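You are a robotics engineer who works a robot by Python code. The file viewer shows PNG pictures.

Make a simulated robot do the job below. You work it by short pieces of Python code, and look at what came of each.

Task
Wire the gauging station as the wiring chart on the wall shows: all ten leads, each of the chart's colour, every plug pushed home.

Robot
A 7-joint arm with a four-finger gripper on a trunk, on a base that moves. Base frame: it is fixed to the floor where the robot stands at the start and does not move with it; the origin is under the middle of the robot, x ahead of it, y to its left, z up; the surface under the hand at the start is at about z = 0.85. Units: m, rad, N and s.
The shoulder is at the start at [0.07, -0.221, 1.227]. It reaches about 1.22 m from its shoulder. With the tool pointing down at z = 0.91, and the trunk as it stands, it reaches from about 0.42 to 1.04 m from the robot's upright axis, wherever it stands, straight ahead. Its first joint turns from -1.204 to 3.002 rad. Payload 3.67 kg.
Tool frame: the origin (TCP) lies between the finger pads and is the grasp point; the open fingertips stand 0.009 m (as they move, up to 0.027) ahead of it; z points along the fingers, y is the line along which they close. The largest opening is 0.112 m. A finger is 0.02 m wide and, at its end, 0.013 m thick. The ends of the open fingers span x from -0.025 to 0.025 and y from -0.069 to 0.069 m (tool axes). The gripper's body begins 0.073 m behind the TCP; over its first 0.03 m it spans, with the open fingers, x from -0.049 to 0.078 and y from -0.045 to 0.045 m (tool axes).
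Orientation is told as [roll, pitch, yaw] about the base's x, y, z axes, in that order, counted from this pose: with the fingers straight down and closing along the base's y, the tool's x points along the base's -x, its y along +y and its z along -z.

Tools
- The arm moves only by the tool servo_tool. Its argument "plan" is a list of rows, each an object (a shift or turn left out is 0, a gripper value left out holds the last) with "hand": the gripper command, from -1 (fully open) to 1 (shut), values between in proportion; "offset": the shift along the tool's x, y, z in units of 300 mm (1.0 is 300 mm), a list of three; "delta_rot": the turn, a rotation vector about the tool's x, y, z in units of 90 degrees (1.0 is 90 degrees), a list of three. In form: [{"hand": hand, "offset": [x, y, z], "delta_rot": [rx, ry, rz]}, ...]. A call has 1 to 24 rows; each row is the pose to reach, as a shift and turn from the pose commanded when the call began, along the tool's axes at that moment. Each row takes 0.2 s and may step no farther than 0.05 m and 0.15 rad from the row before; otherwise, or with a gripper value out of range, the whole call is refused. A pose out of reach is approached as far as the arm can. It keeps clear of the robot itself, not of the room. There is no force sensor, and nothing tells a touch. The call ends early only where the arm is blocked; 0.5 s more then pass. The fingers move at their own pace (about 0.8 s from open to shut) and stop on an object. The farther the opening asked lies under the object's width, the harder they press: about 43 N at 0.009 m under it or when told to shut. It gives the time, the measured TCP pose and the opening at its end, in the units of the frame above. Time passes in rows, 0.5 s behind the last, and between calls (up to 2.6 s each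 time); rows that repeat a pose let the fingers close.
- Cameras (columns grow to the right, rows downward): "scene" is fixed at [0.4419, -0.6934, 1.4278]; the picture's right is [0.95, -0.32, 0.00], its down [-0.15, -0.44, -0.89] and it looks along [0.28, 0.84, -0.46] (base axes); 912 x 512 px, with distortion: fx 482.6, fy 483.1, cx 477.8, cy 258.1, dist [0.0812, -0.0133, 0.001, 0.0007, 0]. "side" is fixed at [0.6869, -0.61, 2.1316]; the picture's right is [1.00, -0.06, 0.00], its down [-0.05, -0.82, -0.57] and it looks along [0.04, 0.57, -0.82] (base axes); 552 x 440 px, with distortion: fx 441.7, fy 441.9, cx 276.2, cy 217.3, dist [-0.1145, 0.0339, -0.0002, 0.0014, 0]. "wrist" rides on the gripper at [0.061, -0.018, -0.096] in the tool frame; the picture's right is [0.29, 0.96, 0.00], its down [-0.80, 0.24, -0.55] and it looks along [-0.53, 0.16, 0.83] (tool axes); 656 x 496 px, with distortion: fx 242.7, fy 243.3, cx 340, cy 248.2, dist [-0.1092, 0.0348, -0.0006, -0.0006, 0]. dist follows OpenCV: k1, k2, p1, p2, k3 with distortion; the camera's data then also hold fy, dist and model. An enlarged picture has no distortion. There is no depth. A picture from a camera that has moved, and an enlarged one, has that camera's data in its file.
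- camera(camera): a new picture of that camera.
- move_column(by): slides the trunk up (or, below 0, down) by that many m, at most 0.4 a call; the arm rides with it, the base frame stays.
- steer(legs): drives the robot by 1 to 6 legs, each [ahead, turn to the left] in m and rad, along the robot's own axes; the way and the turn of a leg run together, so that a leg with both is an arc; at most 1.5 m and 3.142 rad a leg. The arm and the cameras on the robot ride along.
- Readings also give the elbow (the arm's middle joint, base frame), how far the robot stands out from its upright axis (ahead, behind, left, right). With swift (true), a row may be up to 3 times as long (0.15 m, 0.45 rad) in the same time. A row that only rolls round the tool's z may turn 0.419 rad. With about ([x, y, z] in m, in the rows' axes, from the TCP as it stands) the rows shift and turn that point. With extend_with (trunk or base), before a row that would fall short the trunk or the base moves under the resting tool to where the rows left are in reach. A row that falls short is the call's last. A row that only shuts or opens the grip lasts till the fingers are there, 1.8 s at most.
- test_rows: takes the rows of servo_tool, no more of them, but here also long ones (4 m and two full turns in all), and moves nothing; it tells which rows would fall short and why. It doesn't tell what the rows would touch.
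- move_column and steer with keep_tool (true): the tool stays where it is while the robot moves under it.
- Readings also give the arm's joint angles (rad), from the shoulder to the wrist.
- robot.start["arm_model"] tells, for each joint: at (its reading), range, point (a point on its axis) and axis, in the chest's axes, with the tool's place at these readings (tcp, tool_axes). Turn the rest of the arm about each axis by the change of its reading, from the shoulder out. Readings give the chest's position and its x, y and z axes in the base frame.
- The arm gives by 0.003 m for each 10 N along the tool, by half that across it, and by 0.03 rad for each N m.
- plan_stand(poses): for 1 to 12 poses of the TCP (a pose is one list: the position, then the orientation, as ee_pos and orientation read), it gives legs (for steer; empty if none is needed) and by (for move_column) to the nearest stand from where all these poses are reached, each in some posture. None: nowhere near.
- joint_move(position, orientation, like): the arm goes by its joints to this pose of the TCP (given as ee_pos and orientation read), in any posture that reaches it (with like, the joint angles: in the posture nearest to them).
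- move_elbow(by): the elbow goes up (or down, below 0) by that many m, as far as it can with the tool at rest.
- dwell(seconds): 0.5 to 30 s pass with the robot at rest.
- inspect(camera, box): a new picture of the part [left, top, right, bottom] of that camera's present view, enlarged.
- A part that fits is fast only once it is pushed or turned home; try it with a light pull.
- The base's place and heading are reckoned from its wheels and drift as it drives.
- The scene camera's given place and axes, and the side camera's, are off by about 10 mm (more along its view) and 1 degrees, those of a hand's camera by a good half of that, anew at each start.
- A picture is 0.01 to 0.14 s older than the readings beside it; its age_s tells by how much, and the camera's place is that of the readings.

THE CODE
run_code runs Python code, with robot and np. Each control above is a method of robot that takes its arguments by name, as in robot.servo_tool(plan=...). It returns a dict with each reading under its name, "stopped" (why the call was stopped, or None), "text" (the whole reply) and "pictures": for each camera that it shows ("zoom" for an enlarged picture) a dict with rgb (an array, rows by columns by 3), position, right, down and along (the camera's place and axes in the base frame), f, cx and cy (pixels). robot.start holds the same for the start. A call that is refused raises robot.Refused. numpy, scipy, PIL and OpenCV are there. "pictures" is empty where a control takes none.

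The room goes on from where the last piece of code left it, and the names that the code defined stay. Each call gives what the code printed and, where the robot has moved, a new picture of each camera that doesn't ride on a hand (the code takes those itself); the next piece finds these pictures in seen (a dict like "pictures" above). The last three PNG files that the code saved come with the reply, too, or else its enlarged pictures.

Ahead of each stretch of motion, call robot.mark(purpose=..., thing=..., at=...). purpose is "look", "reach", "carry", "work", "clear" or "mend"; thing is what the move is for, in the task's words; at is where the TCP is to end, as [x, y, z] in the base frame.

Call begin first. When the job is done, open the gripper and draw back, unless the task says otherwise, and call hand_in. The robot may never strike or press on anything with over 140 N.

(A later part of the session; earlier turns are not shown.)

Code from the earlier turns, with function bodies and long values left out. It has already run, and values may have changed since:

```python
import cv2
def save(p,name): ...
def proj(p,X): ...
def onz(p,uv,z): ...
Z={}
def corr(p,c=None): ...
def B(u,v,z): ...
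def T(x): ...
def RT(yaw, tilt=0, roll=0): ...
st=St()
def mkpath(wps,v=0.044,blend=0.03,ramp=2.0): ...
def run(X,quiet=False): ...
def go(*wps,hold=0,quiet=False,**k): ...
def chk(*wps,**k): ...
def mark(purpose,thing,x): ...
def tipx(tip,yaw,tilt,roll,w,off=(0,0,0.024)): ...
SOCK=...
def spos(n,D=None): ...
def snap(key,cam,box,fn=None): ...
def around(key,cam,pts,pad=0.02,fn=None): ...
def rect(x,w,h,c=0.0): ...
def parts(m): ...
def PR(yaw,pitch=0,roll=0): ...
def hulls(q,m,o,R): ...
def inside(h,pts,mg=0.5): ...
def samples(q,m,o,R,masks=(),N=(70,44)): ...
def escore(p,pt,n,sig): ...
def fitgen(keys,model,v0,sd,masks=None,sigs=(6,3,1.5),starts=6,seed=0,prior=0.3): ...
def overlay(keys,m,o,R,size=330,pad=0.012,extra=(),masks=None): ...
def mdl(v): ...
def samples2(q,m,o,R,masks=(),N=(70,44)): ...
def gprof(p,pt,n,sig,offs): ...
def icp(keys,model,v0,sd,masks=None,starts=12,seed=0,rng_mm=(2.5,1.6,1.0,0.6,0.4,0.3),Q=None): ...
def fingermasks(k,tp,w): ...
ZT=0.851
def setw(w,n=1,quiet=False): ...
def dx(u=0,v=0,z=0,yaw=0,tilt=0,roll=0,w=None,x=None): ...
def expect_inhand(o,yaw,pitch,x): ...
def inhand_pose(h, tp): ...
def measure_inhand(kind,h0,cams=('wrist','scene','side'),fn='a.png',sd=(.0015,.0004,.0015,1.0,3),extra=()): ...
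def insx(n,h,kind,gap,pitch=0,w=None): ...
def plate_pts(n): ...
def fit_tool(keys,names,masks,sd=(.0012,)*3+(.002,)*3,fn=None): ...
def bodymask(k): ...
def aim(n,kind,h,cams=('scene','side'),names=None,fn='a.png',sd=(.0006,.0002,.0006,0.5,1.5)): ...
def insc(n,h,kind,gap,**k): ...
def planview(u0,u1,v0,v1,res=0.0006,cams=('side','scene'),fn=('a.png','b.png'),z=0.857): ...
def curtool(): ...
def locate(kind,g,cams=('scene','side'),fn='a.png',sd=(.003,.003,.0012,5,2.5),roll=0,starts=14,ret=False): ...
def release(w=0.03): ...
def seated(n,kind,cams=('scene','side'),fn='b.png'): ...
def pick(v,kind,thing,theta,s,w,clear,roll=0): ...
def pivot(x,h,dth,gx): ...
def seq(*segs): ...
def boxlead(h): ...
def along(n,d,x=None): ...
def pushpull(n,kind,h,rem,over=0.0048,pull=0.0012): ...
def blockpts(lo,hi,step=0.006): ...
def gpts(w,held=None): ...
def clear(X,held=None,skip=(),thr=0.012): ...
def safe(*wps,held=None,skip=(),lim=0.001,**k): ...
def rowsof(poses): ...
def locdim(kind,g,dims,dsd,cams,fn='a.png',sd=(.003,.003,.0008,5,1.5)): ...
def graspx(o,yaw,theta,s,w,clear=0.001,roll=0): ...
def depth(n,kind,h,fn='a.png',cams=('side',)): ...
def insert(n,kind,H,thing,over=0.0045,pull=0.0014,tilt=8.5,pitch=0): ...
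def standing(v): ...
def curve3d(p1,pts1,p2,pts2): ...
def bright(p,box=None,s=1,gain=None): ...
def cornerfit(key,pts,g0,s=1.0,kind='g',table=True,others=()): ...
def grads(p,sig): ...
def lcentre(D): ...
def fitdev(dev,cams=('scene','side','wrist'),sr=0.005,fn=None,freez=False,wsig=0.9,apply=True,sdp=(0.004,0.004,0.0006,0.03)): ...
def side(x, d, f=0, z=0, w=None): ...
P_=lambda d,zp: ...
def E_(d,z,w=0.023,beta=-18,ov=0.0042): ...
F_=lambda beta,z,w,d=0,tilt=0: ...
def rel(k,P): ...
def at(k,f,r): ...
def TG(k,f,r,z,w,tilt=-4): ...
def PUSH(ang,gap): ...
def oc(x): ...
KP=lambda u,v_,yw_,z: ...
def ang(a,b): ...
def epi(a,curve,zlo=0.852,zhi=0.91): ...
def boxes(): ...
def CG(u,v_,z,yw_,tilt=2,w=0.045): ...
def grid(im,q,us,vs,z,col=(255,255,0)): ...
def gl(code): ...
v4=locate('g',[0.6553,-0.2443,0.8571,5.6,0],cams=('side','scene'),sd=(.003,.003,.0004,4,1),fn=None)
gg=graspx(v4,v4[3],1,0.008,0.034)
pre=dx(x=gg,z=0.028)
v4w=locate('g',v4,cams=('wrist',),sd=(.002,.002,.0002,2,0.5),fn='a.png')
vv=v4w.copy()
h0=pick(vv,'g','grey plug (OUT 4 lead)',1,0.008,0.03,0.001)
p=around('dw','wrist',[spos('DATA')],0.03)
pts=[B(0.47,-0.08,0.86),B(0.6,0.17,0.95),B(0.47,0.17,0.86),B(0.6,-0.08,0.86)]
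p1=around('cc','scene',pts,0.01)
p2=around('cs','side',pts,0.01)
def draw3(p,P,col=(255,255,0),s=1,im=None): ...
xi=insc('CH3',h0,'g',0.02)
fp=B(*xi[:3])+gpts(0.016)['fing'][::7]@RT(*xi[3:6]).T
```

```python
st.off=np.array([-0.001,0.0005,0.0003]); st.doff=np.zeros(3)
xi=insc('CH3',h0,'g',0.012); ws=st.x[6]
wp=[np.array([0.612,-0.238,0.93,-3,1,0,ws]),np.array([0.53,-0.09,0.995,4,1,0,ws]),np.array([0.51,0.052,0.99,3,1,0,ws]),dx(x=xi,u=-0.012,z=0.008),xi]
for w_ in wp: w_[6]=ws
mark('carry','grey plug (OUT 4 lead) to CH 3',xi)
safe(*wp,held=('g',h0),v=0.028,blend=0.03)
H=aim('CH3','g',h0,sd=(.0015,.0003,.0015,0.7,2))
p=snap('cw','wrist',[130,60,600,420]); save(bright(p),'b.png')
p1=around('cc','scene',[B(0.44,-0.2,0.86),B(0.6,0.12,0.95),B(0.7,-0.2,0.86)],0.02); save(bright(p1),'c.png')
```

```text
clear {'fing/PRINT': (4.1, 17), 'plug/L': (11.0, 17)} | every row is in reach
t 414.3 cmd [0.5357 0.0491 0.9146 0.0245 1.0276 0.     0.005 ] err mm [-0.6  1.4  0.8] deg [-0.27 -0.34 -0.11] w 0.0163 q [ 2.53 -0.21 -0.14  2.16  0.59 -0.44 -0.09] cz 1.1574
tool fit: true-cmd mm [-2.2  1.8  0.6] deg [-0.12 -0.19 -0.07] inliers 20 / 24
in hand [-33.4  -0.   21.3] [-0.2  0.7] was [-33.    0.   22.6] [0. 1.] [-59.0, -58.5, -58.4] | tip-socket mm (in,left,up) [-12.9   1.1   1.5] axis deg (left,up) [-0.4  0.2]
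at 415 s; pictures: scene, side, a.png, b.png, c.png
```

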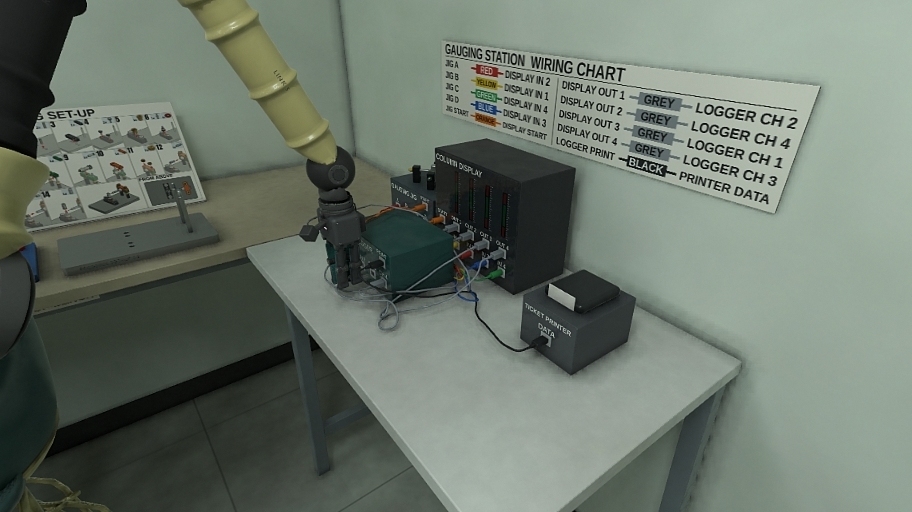

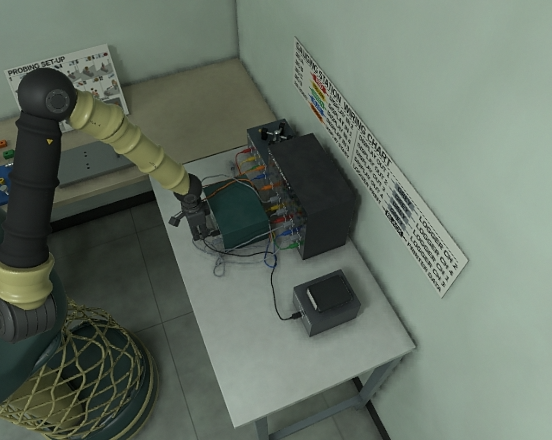

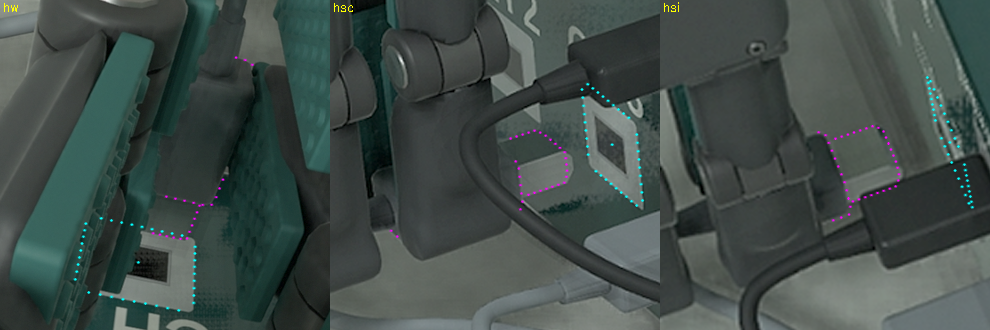

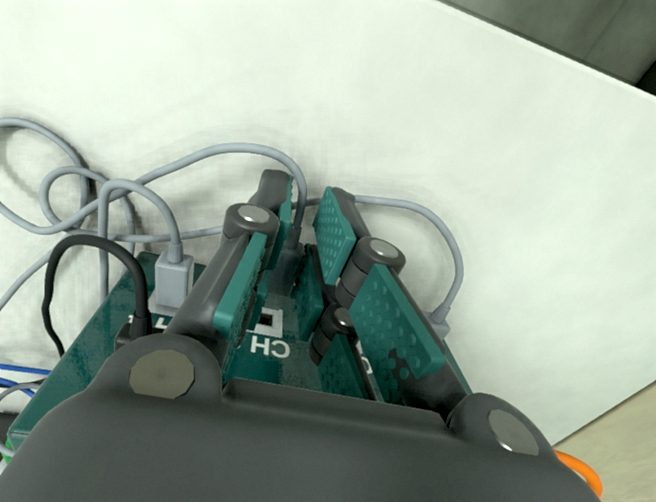

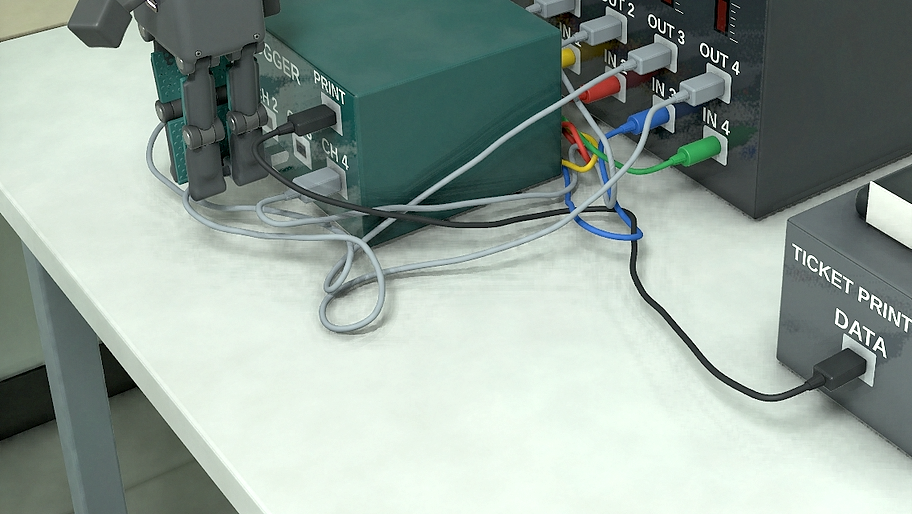

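```python
H=insert('CH3','g',H,'grey plug (OUT 4 lead) into CH 3',over=0.0042,pitch=0.5)
D_=fitdev('L',apply=False)
```

```text
t 417.1 cmd [0.5649 0.0478 0.9128 0.3801 1.357  0.0714 0.005 ] err mm [-7.7  1.6  0.9] deg [ 0.24 -0.5   0.04] w 0.016 q [ 2.5  -0.19 -0.16  2.1   0.57 -0.46 -0.1 ] cz 1.157
tool fit: true-cmd mm [-7.3  1.3  1.7] deg [ 0.27 -0.46  0.04] inliers 20 / 41
body front - socket mm (in,left,up) [-1.   -0.21  0.81]
push deflection mm 5.1
tool fit: true-cmd mm [-0.6  1.2  1.1] deg [0.24 0.05 0.08] inliers 18 / 40
body front - socket mm (in,left,up) [-0.66 -0.28  0.54]
CH3 holds
L [('scene', 'CH4'), ('scene', 'PRINT')]
 o [0.5924 0.0016 0.8929] yaw 0.02 shift mm [ 0.01 -0.1   0.02] sd [0.51 0.95 0.57] 1.72 deg wrist off [0. 0. 0.] rms 0.13
 logger from start mm [-41.6   3.3]
at 418 s; pictures: scene, side, 1662_zoom.png, 1663_zoom.png, 1664_zoom.png
```

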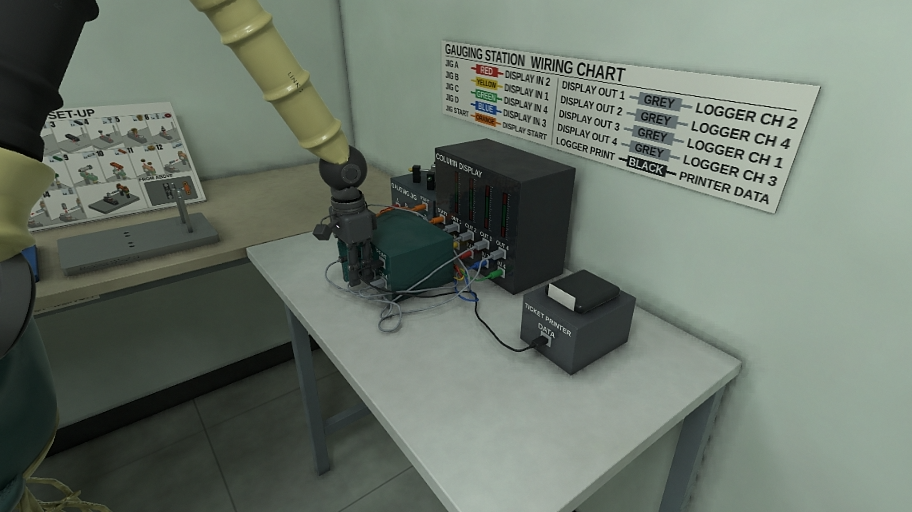

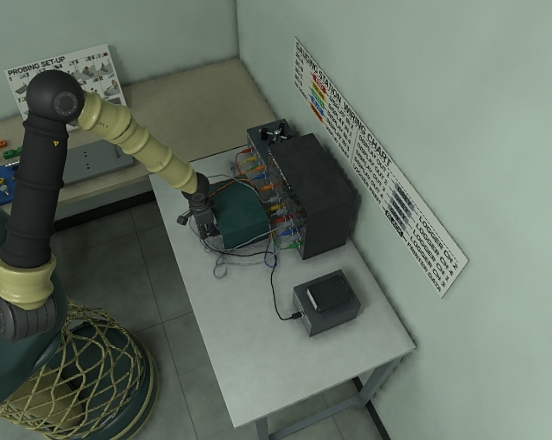

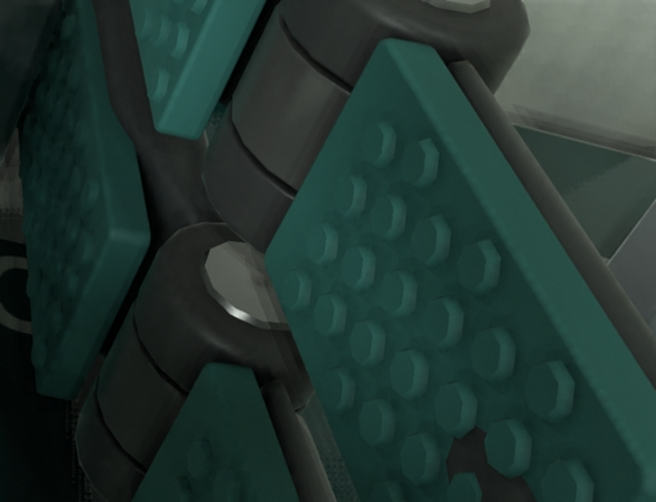

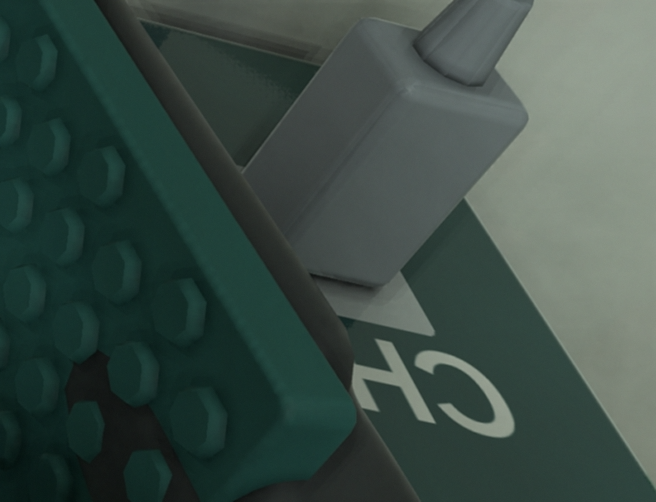

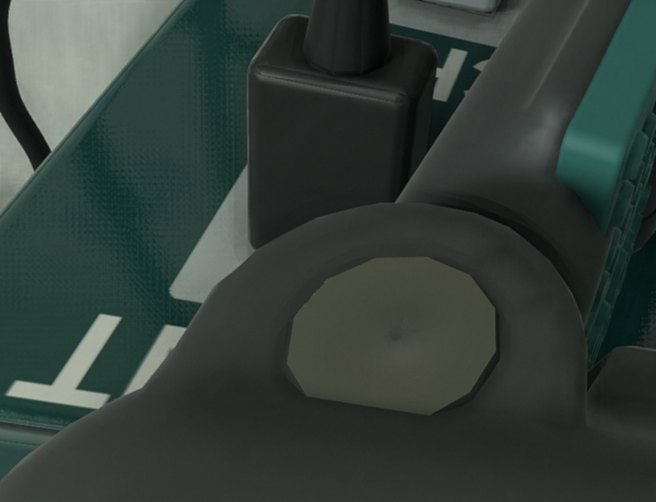

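```python
xa=dx(v=0.001,u=0.0008,w=0.024); x1=dx(v=0.003,u=-0.002,z=0.04,w=0.024)
print(clear([xa,xa,x1],skip=('CH3',)))
mark('clear','grey plug (OUT 4 lead) in CH 3',x1)
x0=st.x.copy()
run([xa]); go(dx(x=xa,z=0.015,v=0.001),x1,v=0.018,blend=0.005,ramp=1.5)
p=snap('cw','wrist',[130,60,600,420]); save(bright(p),'b.png')
p1=around('cc','scene',[B(0.47,-0.08,0.86),B(0.6,0.12,0.95)],0.02); save(bright(p1),'c.png')
im=seated('CH3','g',cams=('scene','wrist'),fn='a.png')
```

```text
{'fing/L': (6.6, 0), 'fing/PRINT': (2.4, 0)}
t 418.6 cmd [0.5592 0.0488 0.9128 0.3801 1.357  0.0714 0.024 ] err mm [-1.1  0.8  0.5] deg [0.13 0.25 0.04] w 0.0241 q [ 2.51 -0.19 -0.16  2.11  0.57 -0.45 -0.1 ] cz 1.1559
t 419.8 cmd [0.5564 0.0508 0.9528 0.3801 1.357  0.0714 0.024 ] err mm [-2.2  0.5  1.7] deg [0.13 0.25 0.16] w 0.0241 q [ 2.58 -0.22 -0.17  2.12  0.55 -0.52 -0.08] cz 1.1559
CH3 seated mm [-0.73 -0.25 -0.09] [0.6 0.5] [-44.6, -44.6] sd 0.19
at 420 s; pictures: scene, side, b.png, c.png, a.png
```

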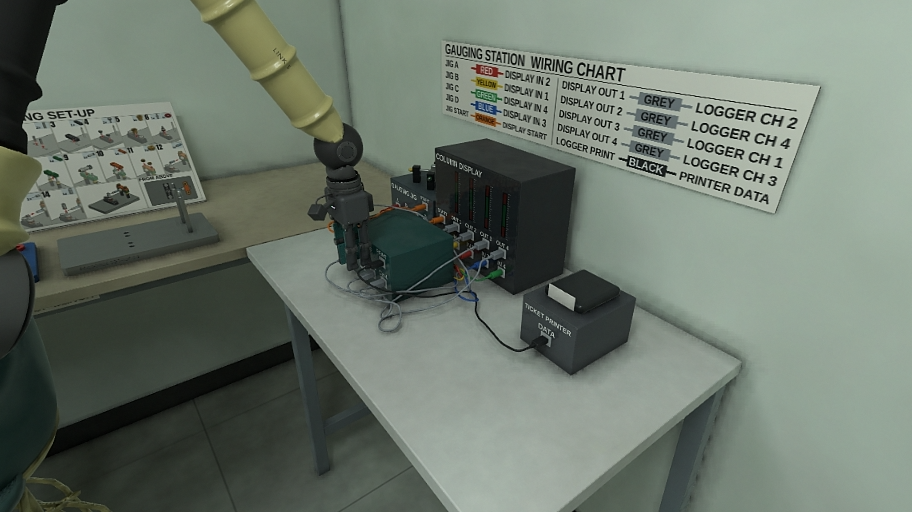

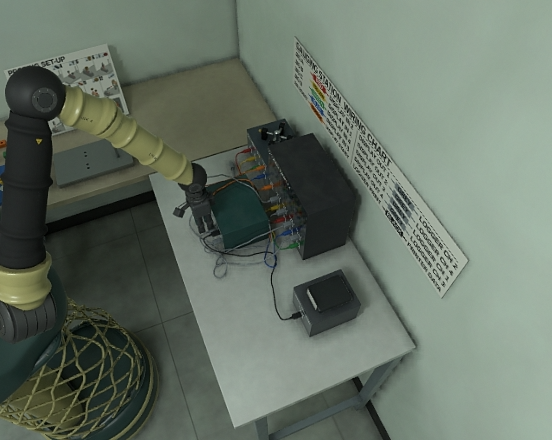

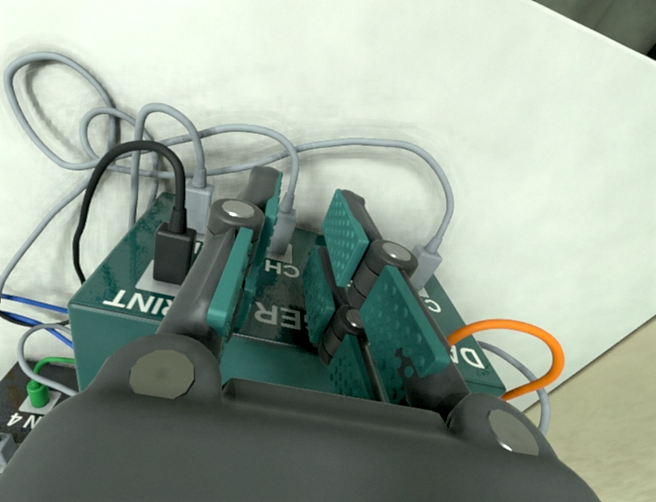

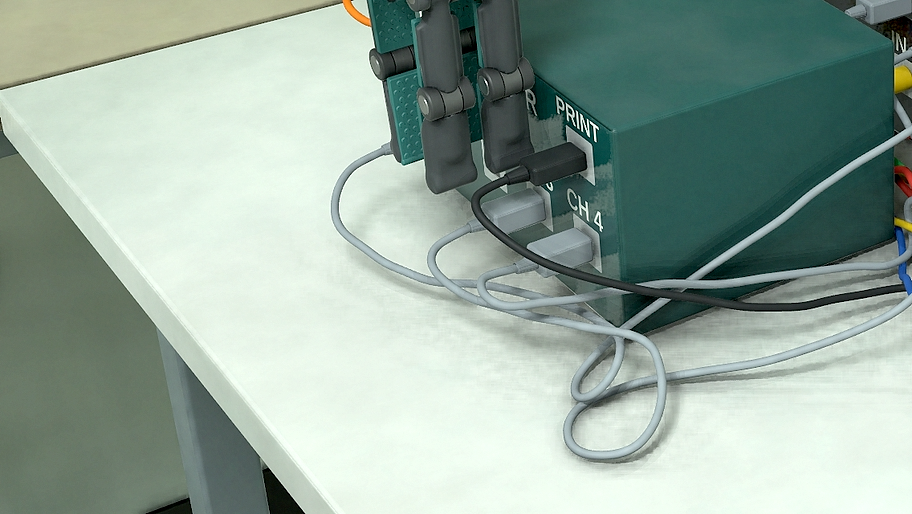

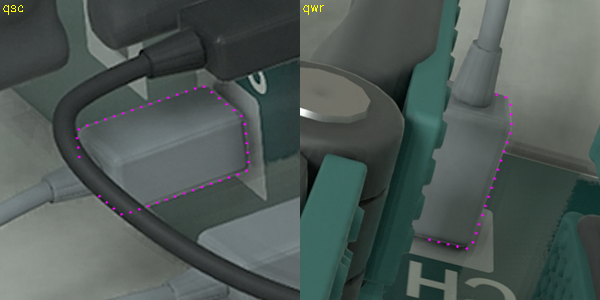

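```python
p2=around('cs','side',[B(0.55,0.10,0.97),B(0.84,0.40,0.86),B(0.55,0.40,0.86),B(0.84,0.05,0.95)],0.01); im=bright(p2,s=2); save(im,'a.png')
p1=around('cc','scene',[B(0.55,0.15,0.97),B(0.84,0.40,0.86),B(0.55,0.40,0.86),B(0.84,0.05,0.95)],0.01); save(bright(p1),'b.png')
p3=around('cs2','side',[B(0.72,0.29,0.86)],0.06); save(bright(p3,s=2),'c.png')
```

```text
at 420 s; pictures: a.png, b.png, c.png
```

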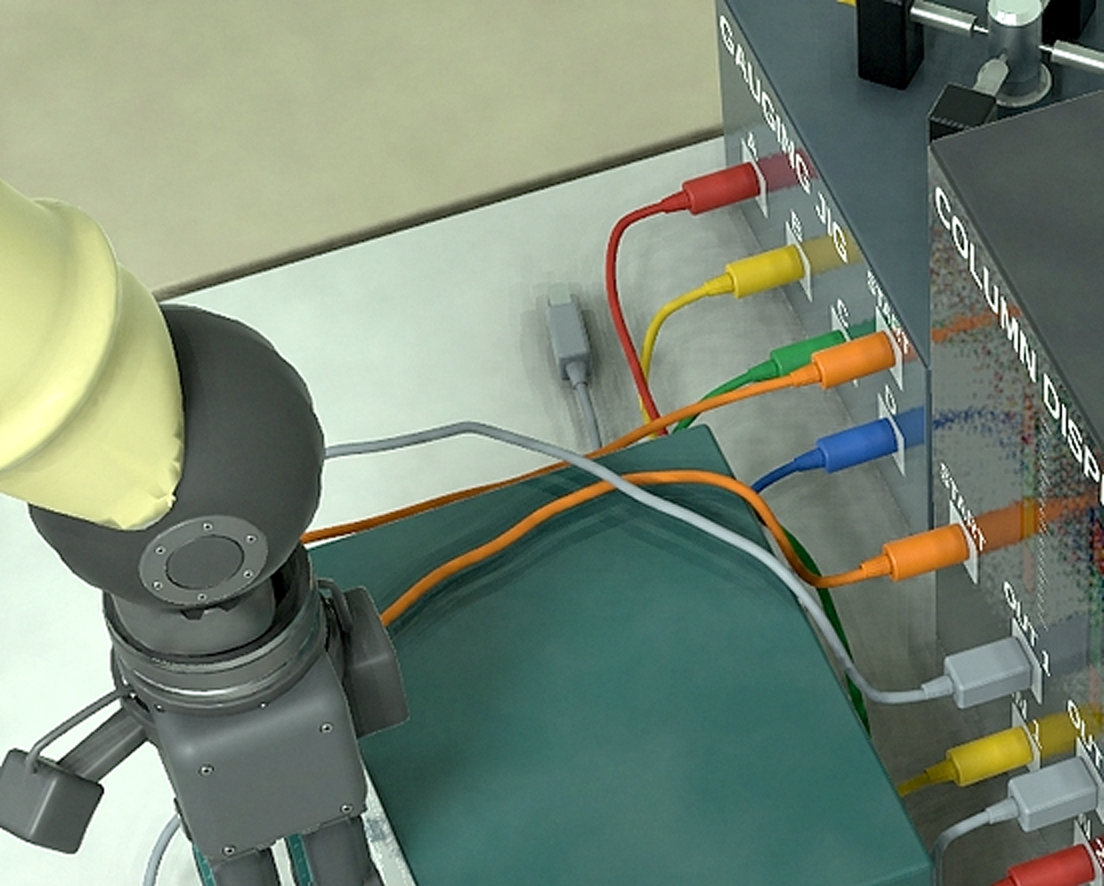

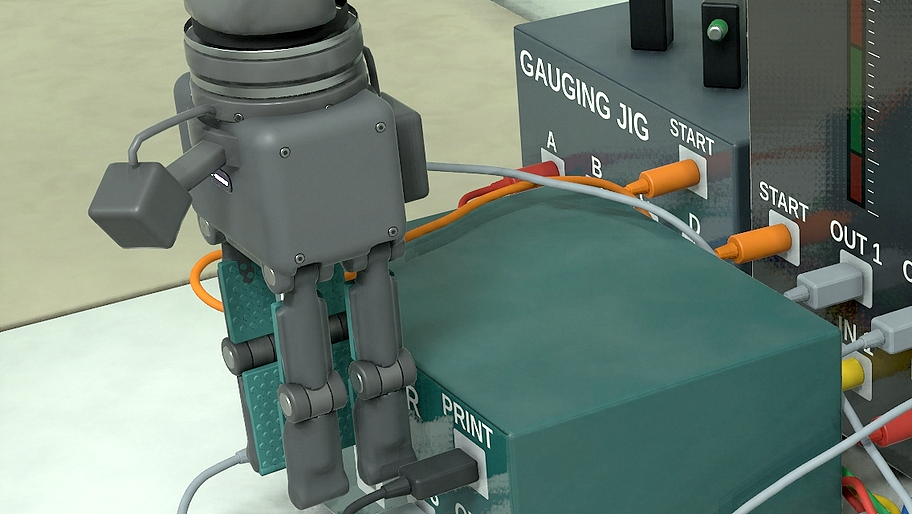

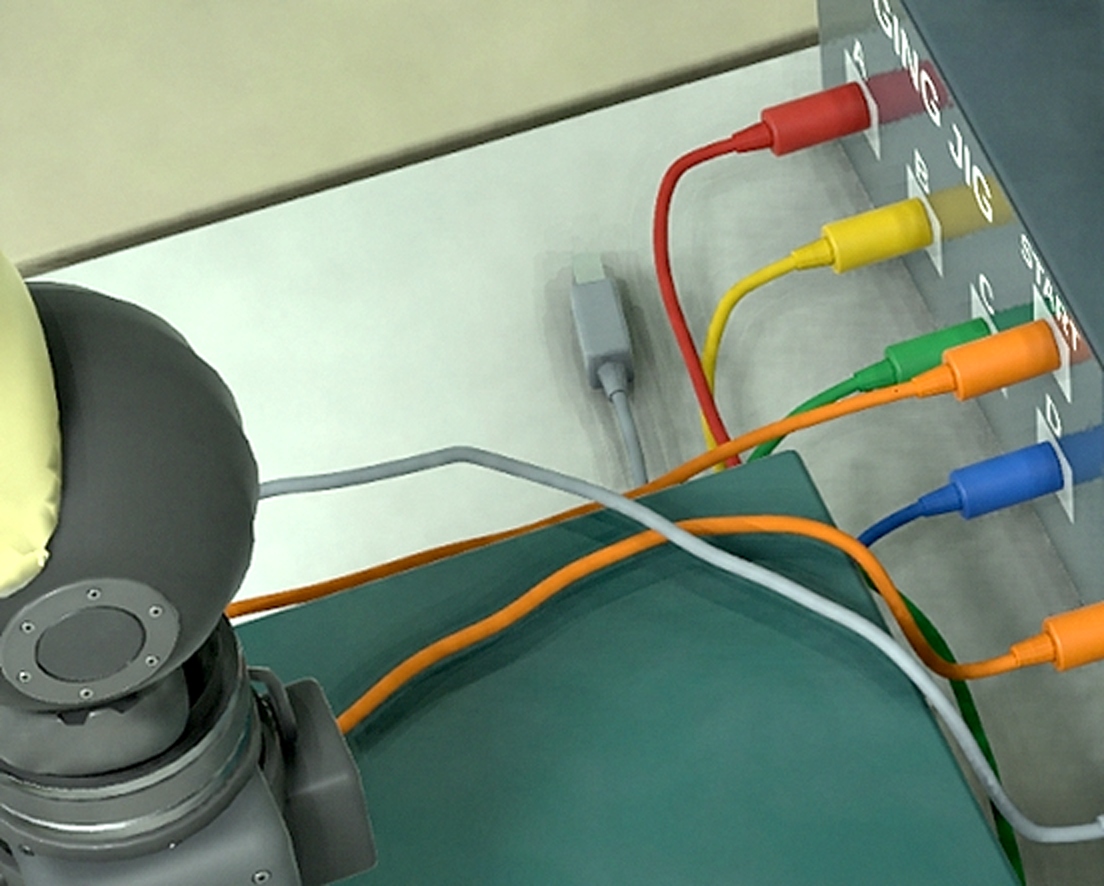

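```python
q=corr(Z['cs2']); a_=T(onz(q,np.array([595,290])/2,0.859)); b_=T(onz(q,np.array([611,374])/2,0.859)); print(a_,b_)
y_=np.degrees(np.arctan2(*(a_-b_)[1::-1])); ims=[]
for r0,z0 in ((0,0.8571),(90,0.859)):
    v_,im=locate('g',[a_[0],a_[1],z0,y_,0,r0],cams=('side',),sd=(.004,.004,.001,6,3,6),fn=None,ret=True); ims.append(im)
save(np.hstack(ims),'a.png'); v1=v_
for nm,uv,z_ in (('red',(660,240),0.88),('red',(680,335),0.87),('red',(730,460),0.86),('cable',(640,480),0.854)): print(nm,T(onz(q,np.array(uv)/2,z_)))
print({n:np.round(T(spos(n)),3) for n in SOCK if SOCK[n][0]=='J'})
```

```text
[0.7491 0.3441 0.859 ] [0.7425 0.3128 0.859 ]
plug [ 0.7502  0.3444  0.8571 80.924   1.8309  2.5608] [-31.4, -31.1, -31.0, -30.9, -30.8] sd [0.32 0.93 0.97] [0.9 1.6 2.5]
plug [ 0.7477  0.3417  0.8588 80.3244  0.8769 90.6042] [-40.4, -40.4, -40.4, -40.4, -40.4] sd [0.29 0.93 0.97] [0.7 1.7 1.4]
red [0.767  0.3358 0.88  ]
red [0.7624 0.3092 0.87  ]
red [0.7615 0.2695 0.86  ]
cable [0.7377 0.2774 0.854 ]
{'JD': array([0.832, 0.207, 0.893]), 'JC': array([0.833, 0.255, 0.893]), 'JB': array([0.833, 0.303, 0.893]), 'JA': array([0.834, 0.351, 0.893]), 'JS': array([0.832, 0.207, 0.941])}
at 420 s; pictures: a.png
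```

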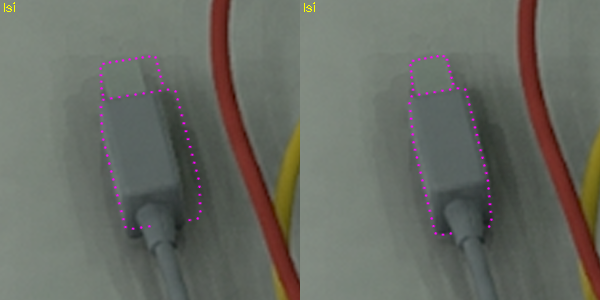

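```python
def flipposes(v,shift=0.008,off=np.zeros(3)):
    yw_=v[3]; a=np.radians(yw_); f_=np.array([np.cos(a),np.sin(a),0]); l_=np.array([-f_[1],f_[0],0]); z_=np.array([0,0,1.])
    mid=np.r_[v[:2],ZT]-0.016*f_-off
    grip=tipx(mid+0.011*z_,yw_,0,0,0.022,off=(-0.015,0,0.0259))
    def A(phi,sh,dz=0.0008): return tipx(mid+(0.0061+sh)*l_+dz*z_,yw_,0,-phi,0.006,off=(-0.015,0.0061,0.0369))
    C_=mid+(0.0061+shift)*l_
    def S(beta,w_,y,z): return tipx(C_+y*l_+z*z_,yw_,0,-beta,w_,off=(-0.015,-w_/2,0.0259))
    return grip,A,S,C_,f_,l_
grip,A_,S_,C_,f_,l_=flipposes(v1)
hov=dx(x=grip,z=0.025)
path=[np.array([0.556,0.06,1.025,5,1,0,0.024]),np.array([0.715,0.30,1.03,75,0,0,0.022]),hov]
print(clear(mkpath(path)),chk(*path))
allp=path+[grip,A_(23,0.004),A_(46,0.008),S_(35,0.017,0.003,0.0168),S_(25,0.022,0.005,0.0147)]
print(chk(*allp))
x0=st.x.copy()
try:
    for xx in allp[2:]:
        st.x=xx; print(np.round(xx,4),clear([xx],thr=0.02))
finally: st.x=x0
```

```text
{'fing/L': (9.5, 1)} every row is in reach
every row is in reach
[ 0.7425  0.3111  0.9129 80.3244  0.      0.      0.022 ] {}
[ 0.7425  0.3111  0.8879 80.3244  0.      0.      0.022 ] {}
[  0.7238   0.3143   0.8882  80.3244   0.     -23.       0.006 ] {}
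[  0.7066   0.3173   0.8818  80.3244   0.     -46.       0.006 ] {}
[  0.7041   0.3177   0.8841  80.3244   0.     -35.       0.017 ] {}
[  0.703    0.3179   0.8845  80.3244   0.     -25.       0.022 ] {}
at 420 s; pictures: scene, side
```

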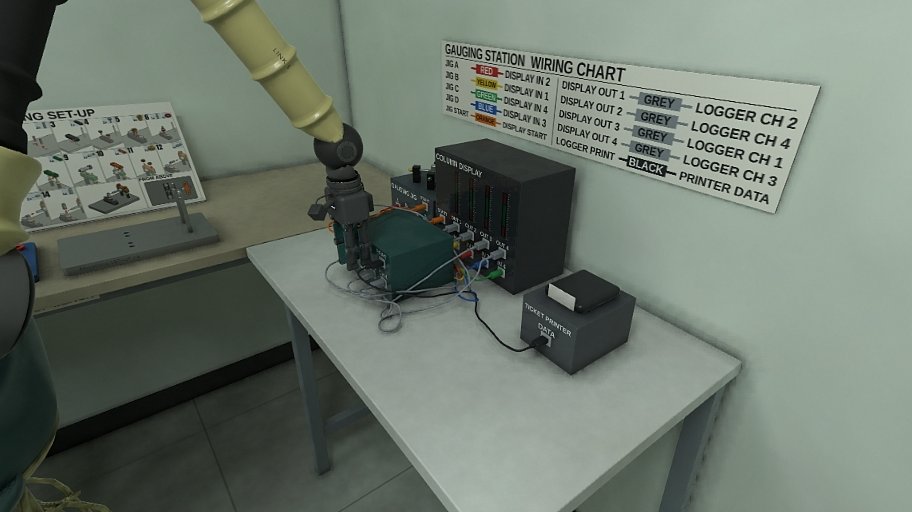

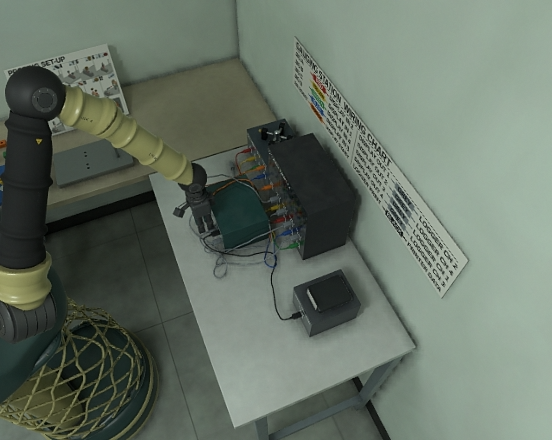

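```python
hov=dx(x=grip,z=0.033,w=0.024)
path=[np.array([0.555,0.055,1.035,3,1,0,0.024]),np.array([0.72,0.305,1.04,75,0,0,0.024]),hov]
mark('reach','grey plug (OUT 1 lead)',grip)
safe(*path,v=0.036,blend=0.035)
ims=[]
for r0,z0 in ((0,0.8571),(90,0.859)):
    v_,im=locate('g',[v1[0],v1[1],z0,v1[3],0,r0],cams=('wrist',),sd=(.003,.003,.0002,3,0.7,2),fn=None,ret=True); ims.append(im)
v1w=v_
v_,im=locate('g',v1w,cams=('wrist','side'),sd=(.003,.003,.001,3,1.5,2),fn=None,ret=True); ims.append(im)
save(np.hstack(ims),'a.png'); print(st.off)
p=snap('cw','wrist',[200,100,520,340]); save(bright(p),'b.png')
p=robot.camera(camera='wrist')['pictures']['wrist']; save(p,'c.png')
```

```text
clear {'fing/L': (10.2, 0)} | every row is in reach
t 423.6 cmd [ 0.7425  0.3111  0.9209 80.3244  0.      0.      0.024 ] err mm [-1.2  0.7 -1.4] deg [-0.01 -0.11  0.34] w 0.0241 q [ 2.16 -0.14  0.1   1.25 -0.01 -0.91 -0.79] cz 1.1558
plug [ 0.749   0.3435  0.8571 80.2698 -0.0171  0.1639] [-16.8, -16.8, -16.8, -16.8, -16.8] sd [0.17 0.34 0.2 ] [0.9 0.7 1.7]
plug [ 0.7474  0.3416  0.859  80.712   0.0323 89.8462] [-18.7, -18.3, -18.3, -18.3, -18.3] sd [0.19 0.32 0.2 ] [0.9 0.7 1.5]
plug [ 0.7477  0.3411  0.8596 80.7023  0.1674 87.7949] [-57.8, -57.8, -57.6, -56.5, -56.3] sd [0.12 0.39 0.47] [0.4 1.1 0.7]
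[-0.0007  0.0002 -0.0005]
at 424 s; pictures: scene, side, a.png, b.png, c.png
```

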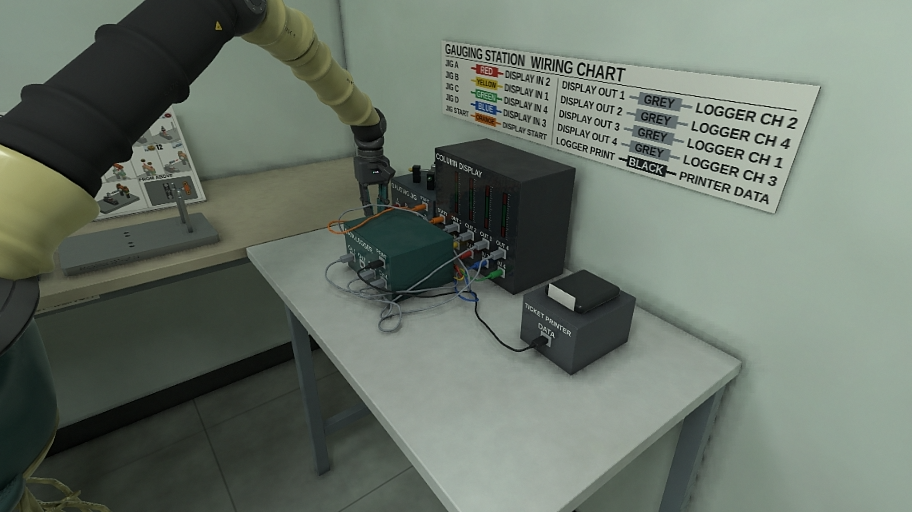

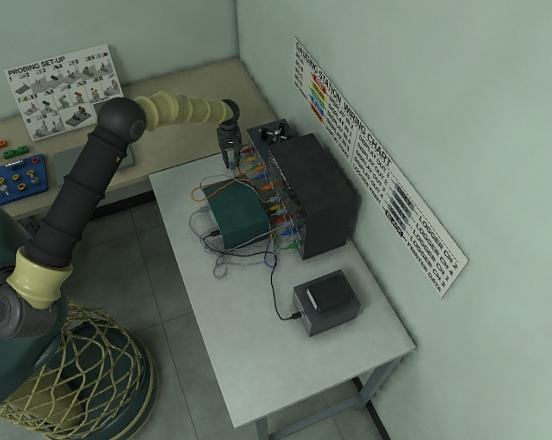

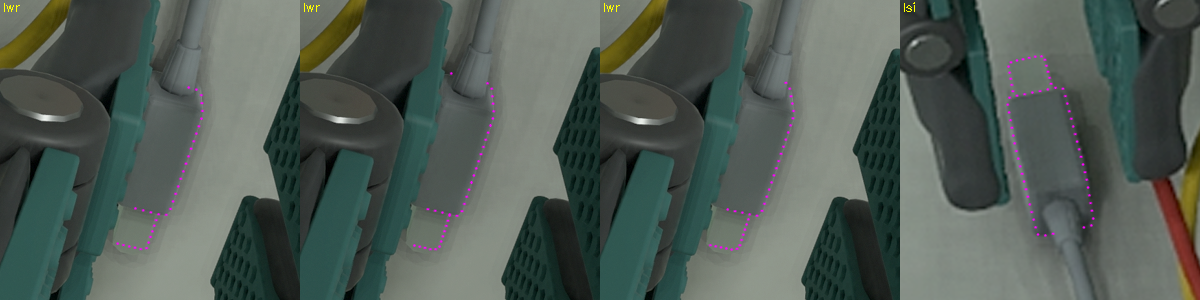

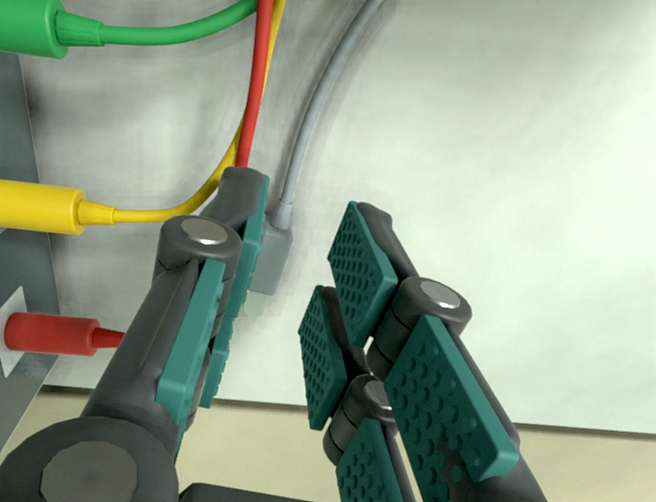

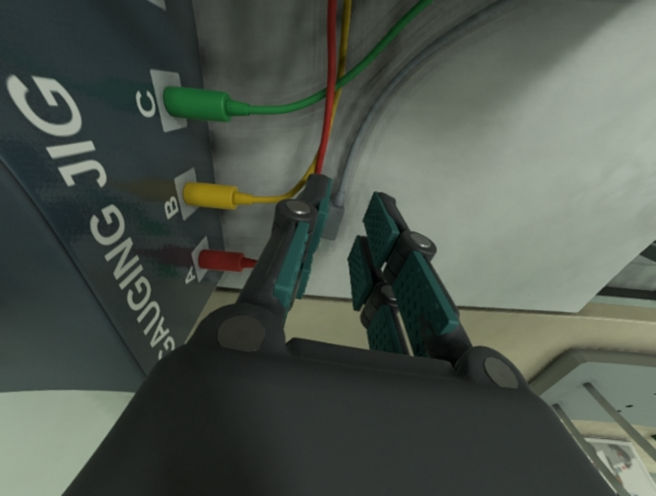

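```python
qs=corr(Z['cs2']); qw=corr(Z['cw'])
Sred=np.array([[735,143],[690,160],[668,190],[660,240],[666,290],[680,335],[700,390],[730,460]])/2
Sd=np.vstack([np.linspace(a,b,30) for a,b in zip(Sred[:-1],Sred[1:])])
for uv in ((243,165),(252,110),(258,60),(264,5),(122,339)):
    best=None
    for z_ in np.arange(0.852,0.91,0.0005):
        X_=onz(qw,np.array(uv,float),z_); d=np.linalg.norm(Sd-proj(qs,X_),axis=1).min()
        if best is None or d<best[0]: best=(d,T(X_))
    P_r=best[1]; a=np.radians(80.7); rr_=np.array([np.sin(a),-np.cos(a)]); ff_=np.array([np.cos(a),np.sin(a)])
    print(uv,round(best[0],1),P_r,'right of plug axis mm %.1f, along %.1f'%((P_r[:2]-[0.7476,0.3414])@rr_*1e3,(P_r[:2]-[0.7476,0.3414])@ff_*1e3))
```

```text
(243, 165) 0.1 [0.7573 0.2852 0.8865] right of plug axis mm 18.6, along -53.9
(252, 110) 0.2 [0.7559 0.2695 0.887 ] right of plug axis mm 19.8, along -69.7
(258, 60) 0.2 [0.7555 0.2571 0.8855] right of plug axis mm 21.4, along -81.9
(264, 5) 1.7 [0.755  0.2447 0.889 ] right of plug axis mm 23.0, along -94.3
(122, 339) 0.2 [0.7952 0.35   0.893 ] right of plug axis mm 45.5, along 16.2
at 424 s; pictures: none, as the robot has not moved
```

```python
v1=np.array([0.7476,0.3414,0.859,80.7,0,90]); offw=np.array([-0.0005,0.0002,0.0003])
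grip,A_,S_,C_,f_,l_=flipposes(v1,off=offw); grip[6]=0.02
mark('reach','grey plug (OUT 1 lead)',grip)
go(side(grip,-0.011,z=0.03),side(grip,-0.011,z=0.013),side(grip,0,z=0.009),grip,v=0.008,blend=0.004,ramp=1.5)
p=snap('cw','wrist',[250,150,450,310]); save(bright(p),'b.png')
setw(0.006); 
p=snap('cw2','wrist',[250,150,450,310]); save(bright(p),'a.png')
p2=around('cs','side',[B(0.745,0.32,0.87)],0.05); save(bright(p2),'c.png')
```

```text
t 425.6 cmd [ 0.7431  0.3106  0.8876 80.7     0.      0.      0.02  ] err mm [-0.7  0.3  0.7] deg [0.08 0.   0.29] w 0.0198 q [ 2.12 -0.14  0.1   1.25 -0.01 -0.87 -0.79] cz 1.1558
t 426.2 cmd [ 0.7431  0.3106  0.8876 80.7     0.      0.      0.006 ] err mm [-0.9  0.6  0.6] deg [0.08 0.   0.29] w 0.0133 q [ 2.12 -0.14  0.1   1.25 -0.01 -0.87 -0.79] cz 1.1558
at 426 s; pictures: scene, side, b.png, a.png, c.png
```

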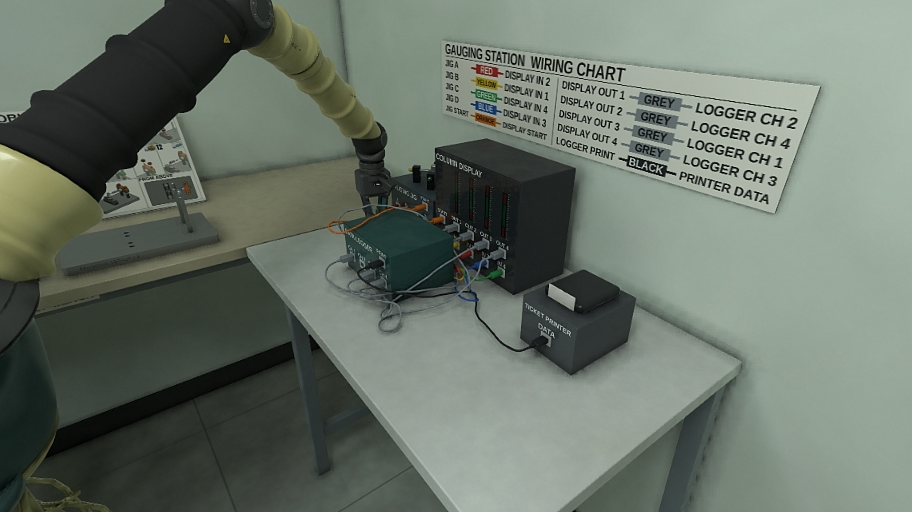

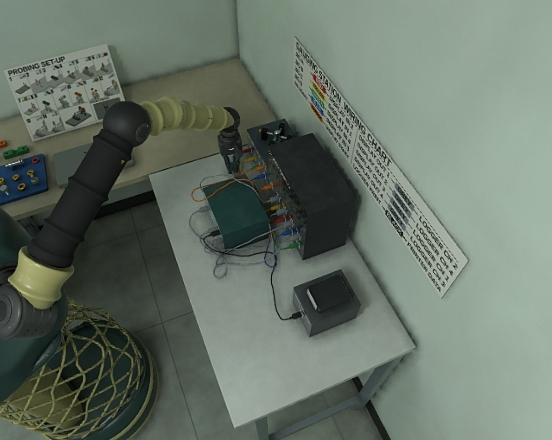

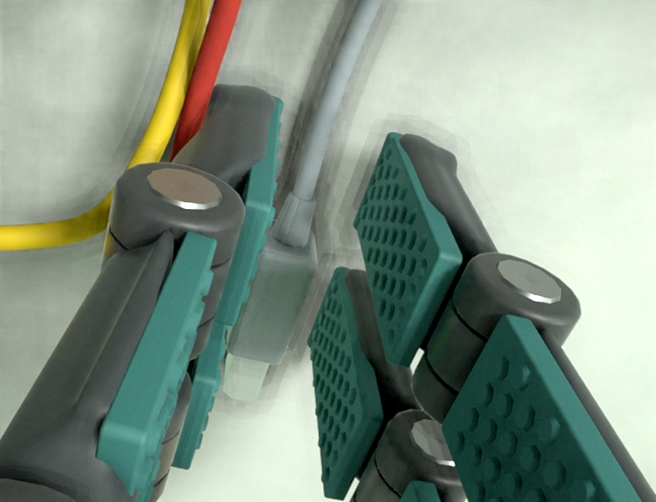

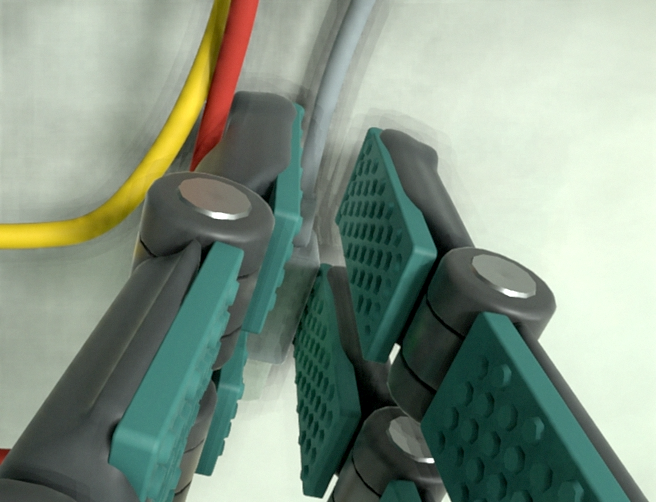

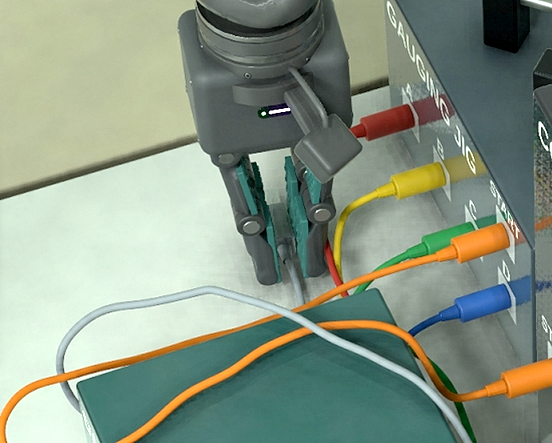

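```python
wp=[A_(12,0.002,0.0015),A_(24,0.005,0.0015),A_(36,0.007,0.0012),A_(46,0.008,0.0005)]
mark('work','grey plug (OUT 1 lead)',wp[-1])
go(*wp,v=0.012,blend=0.0,ramp=1.5)
p=snap('cw2','wrist',[250,150,450,310]); save(bright(p),'a.png')
p2=around('cs','side',[B(0.735,0.32,0.87)],0.04); save(bright(p2),'c.png')
```

```text
t 429.8 cmd [  0.7072   0.3165   0.8812  80.7      0.     -46.       0.006 ] err mm [-0.9  0.1  0.1] deg [-0.04  0.08  0.34] w 0.0133 q [ 2.16 -0.11  0.4   1.64 -1.72 -0.83  0.74] cz 1.1562
at 430 s; pictures: scene, side, a.png, c.png
```

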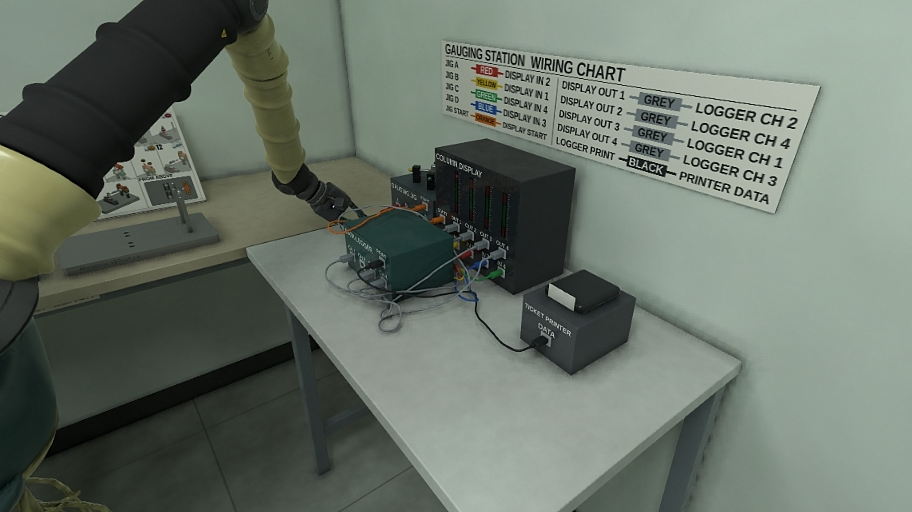

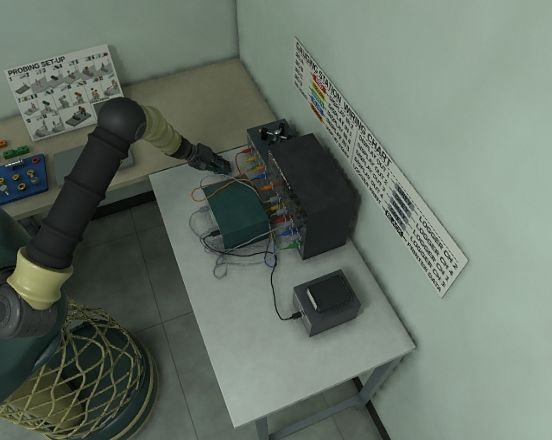

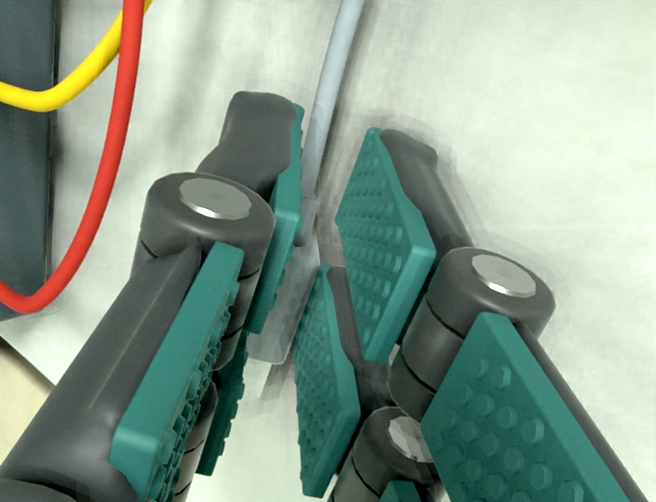

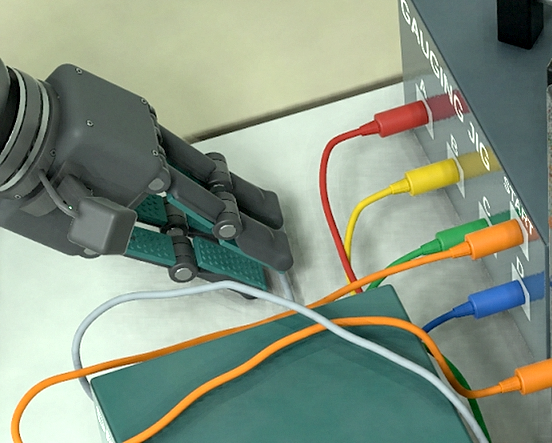

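```python
rows=[S_(44,0.0165,0.0005,0.0184),S_(38,0.0195,0.003,0.0180),S_(32,0.0225,0.005,0.0170),S_(26,0.0255,0.0065,0.0158),S_(22,0.0255,0.0065,0.0152)]
mark('work','grey plug (OUT 1 lead)',rows[-1])
run(rows)
p=snap('cw2','wrist',[250,150,450,310]); save(bright(p),'a.png')
p2=around('cs','side',[B(0.735,0.32,0.87)],0.04); save(bright(p2),'c.png')
cf=C_+0.008*l_+0.016*f_; ims=[]
for r0,z0 in ((0,0.8571),(35,0.8605),(90,0.859)):
    v_,im=locate('g',[cf[0],cf[1],z0,80.7,0,r0],cams=('wrist',),sd=(.003,.003,.0005,4,1,6),fn=None,ret=True); ims.append(im)
save(np.hstack(ims),'b.png')
```

```text
t 431.3 cmd [  0.7015   0.3174   0.8851  80.7      0.     -22.       0.0255] err mm [-0.7  1.   1.7] deg [-0.01 -0.37 -0.  ] w 0.0261 q [ 2.1   0.11  0.58  1.54 -1.3  -0.85  0.2 ] cz 1.1563
plug [ 0.7268  0.3442  0.8571 80.777  -0.006  -0.3298] [-3.0, -2.9, -2.9, -2.9, -2.8] sd [0.5  0.6  0.49] [2.5 1.  4.8]
plug [ 0.7268  0.3448  0.8605 80.475  -0.0196 34.4492] [-3.0, -2.9, -2.8, -2.8, -2.8] sd [0.39 0.59 0.5 ] [2.6 1.  4.1]
plug [ 0.725   0.3456  0.859  81.1204 -0.0027 90.7754] [-3.0, -3.0, -2.9, -2.9, -2.7] sd [0.7  0.64 0.49] [2.5 1.  5.4]
at 431 s; pictures: scene, side, a.png, c.png, b.png
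```

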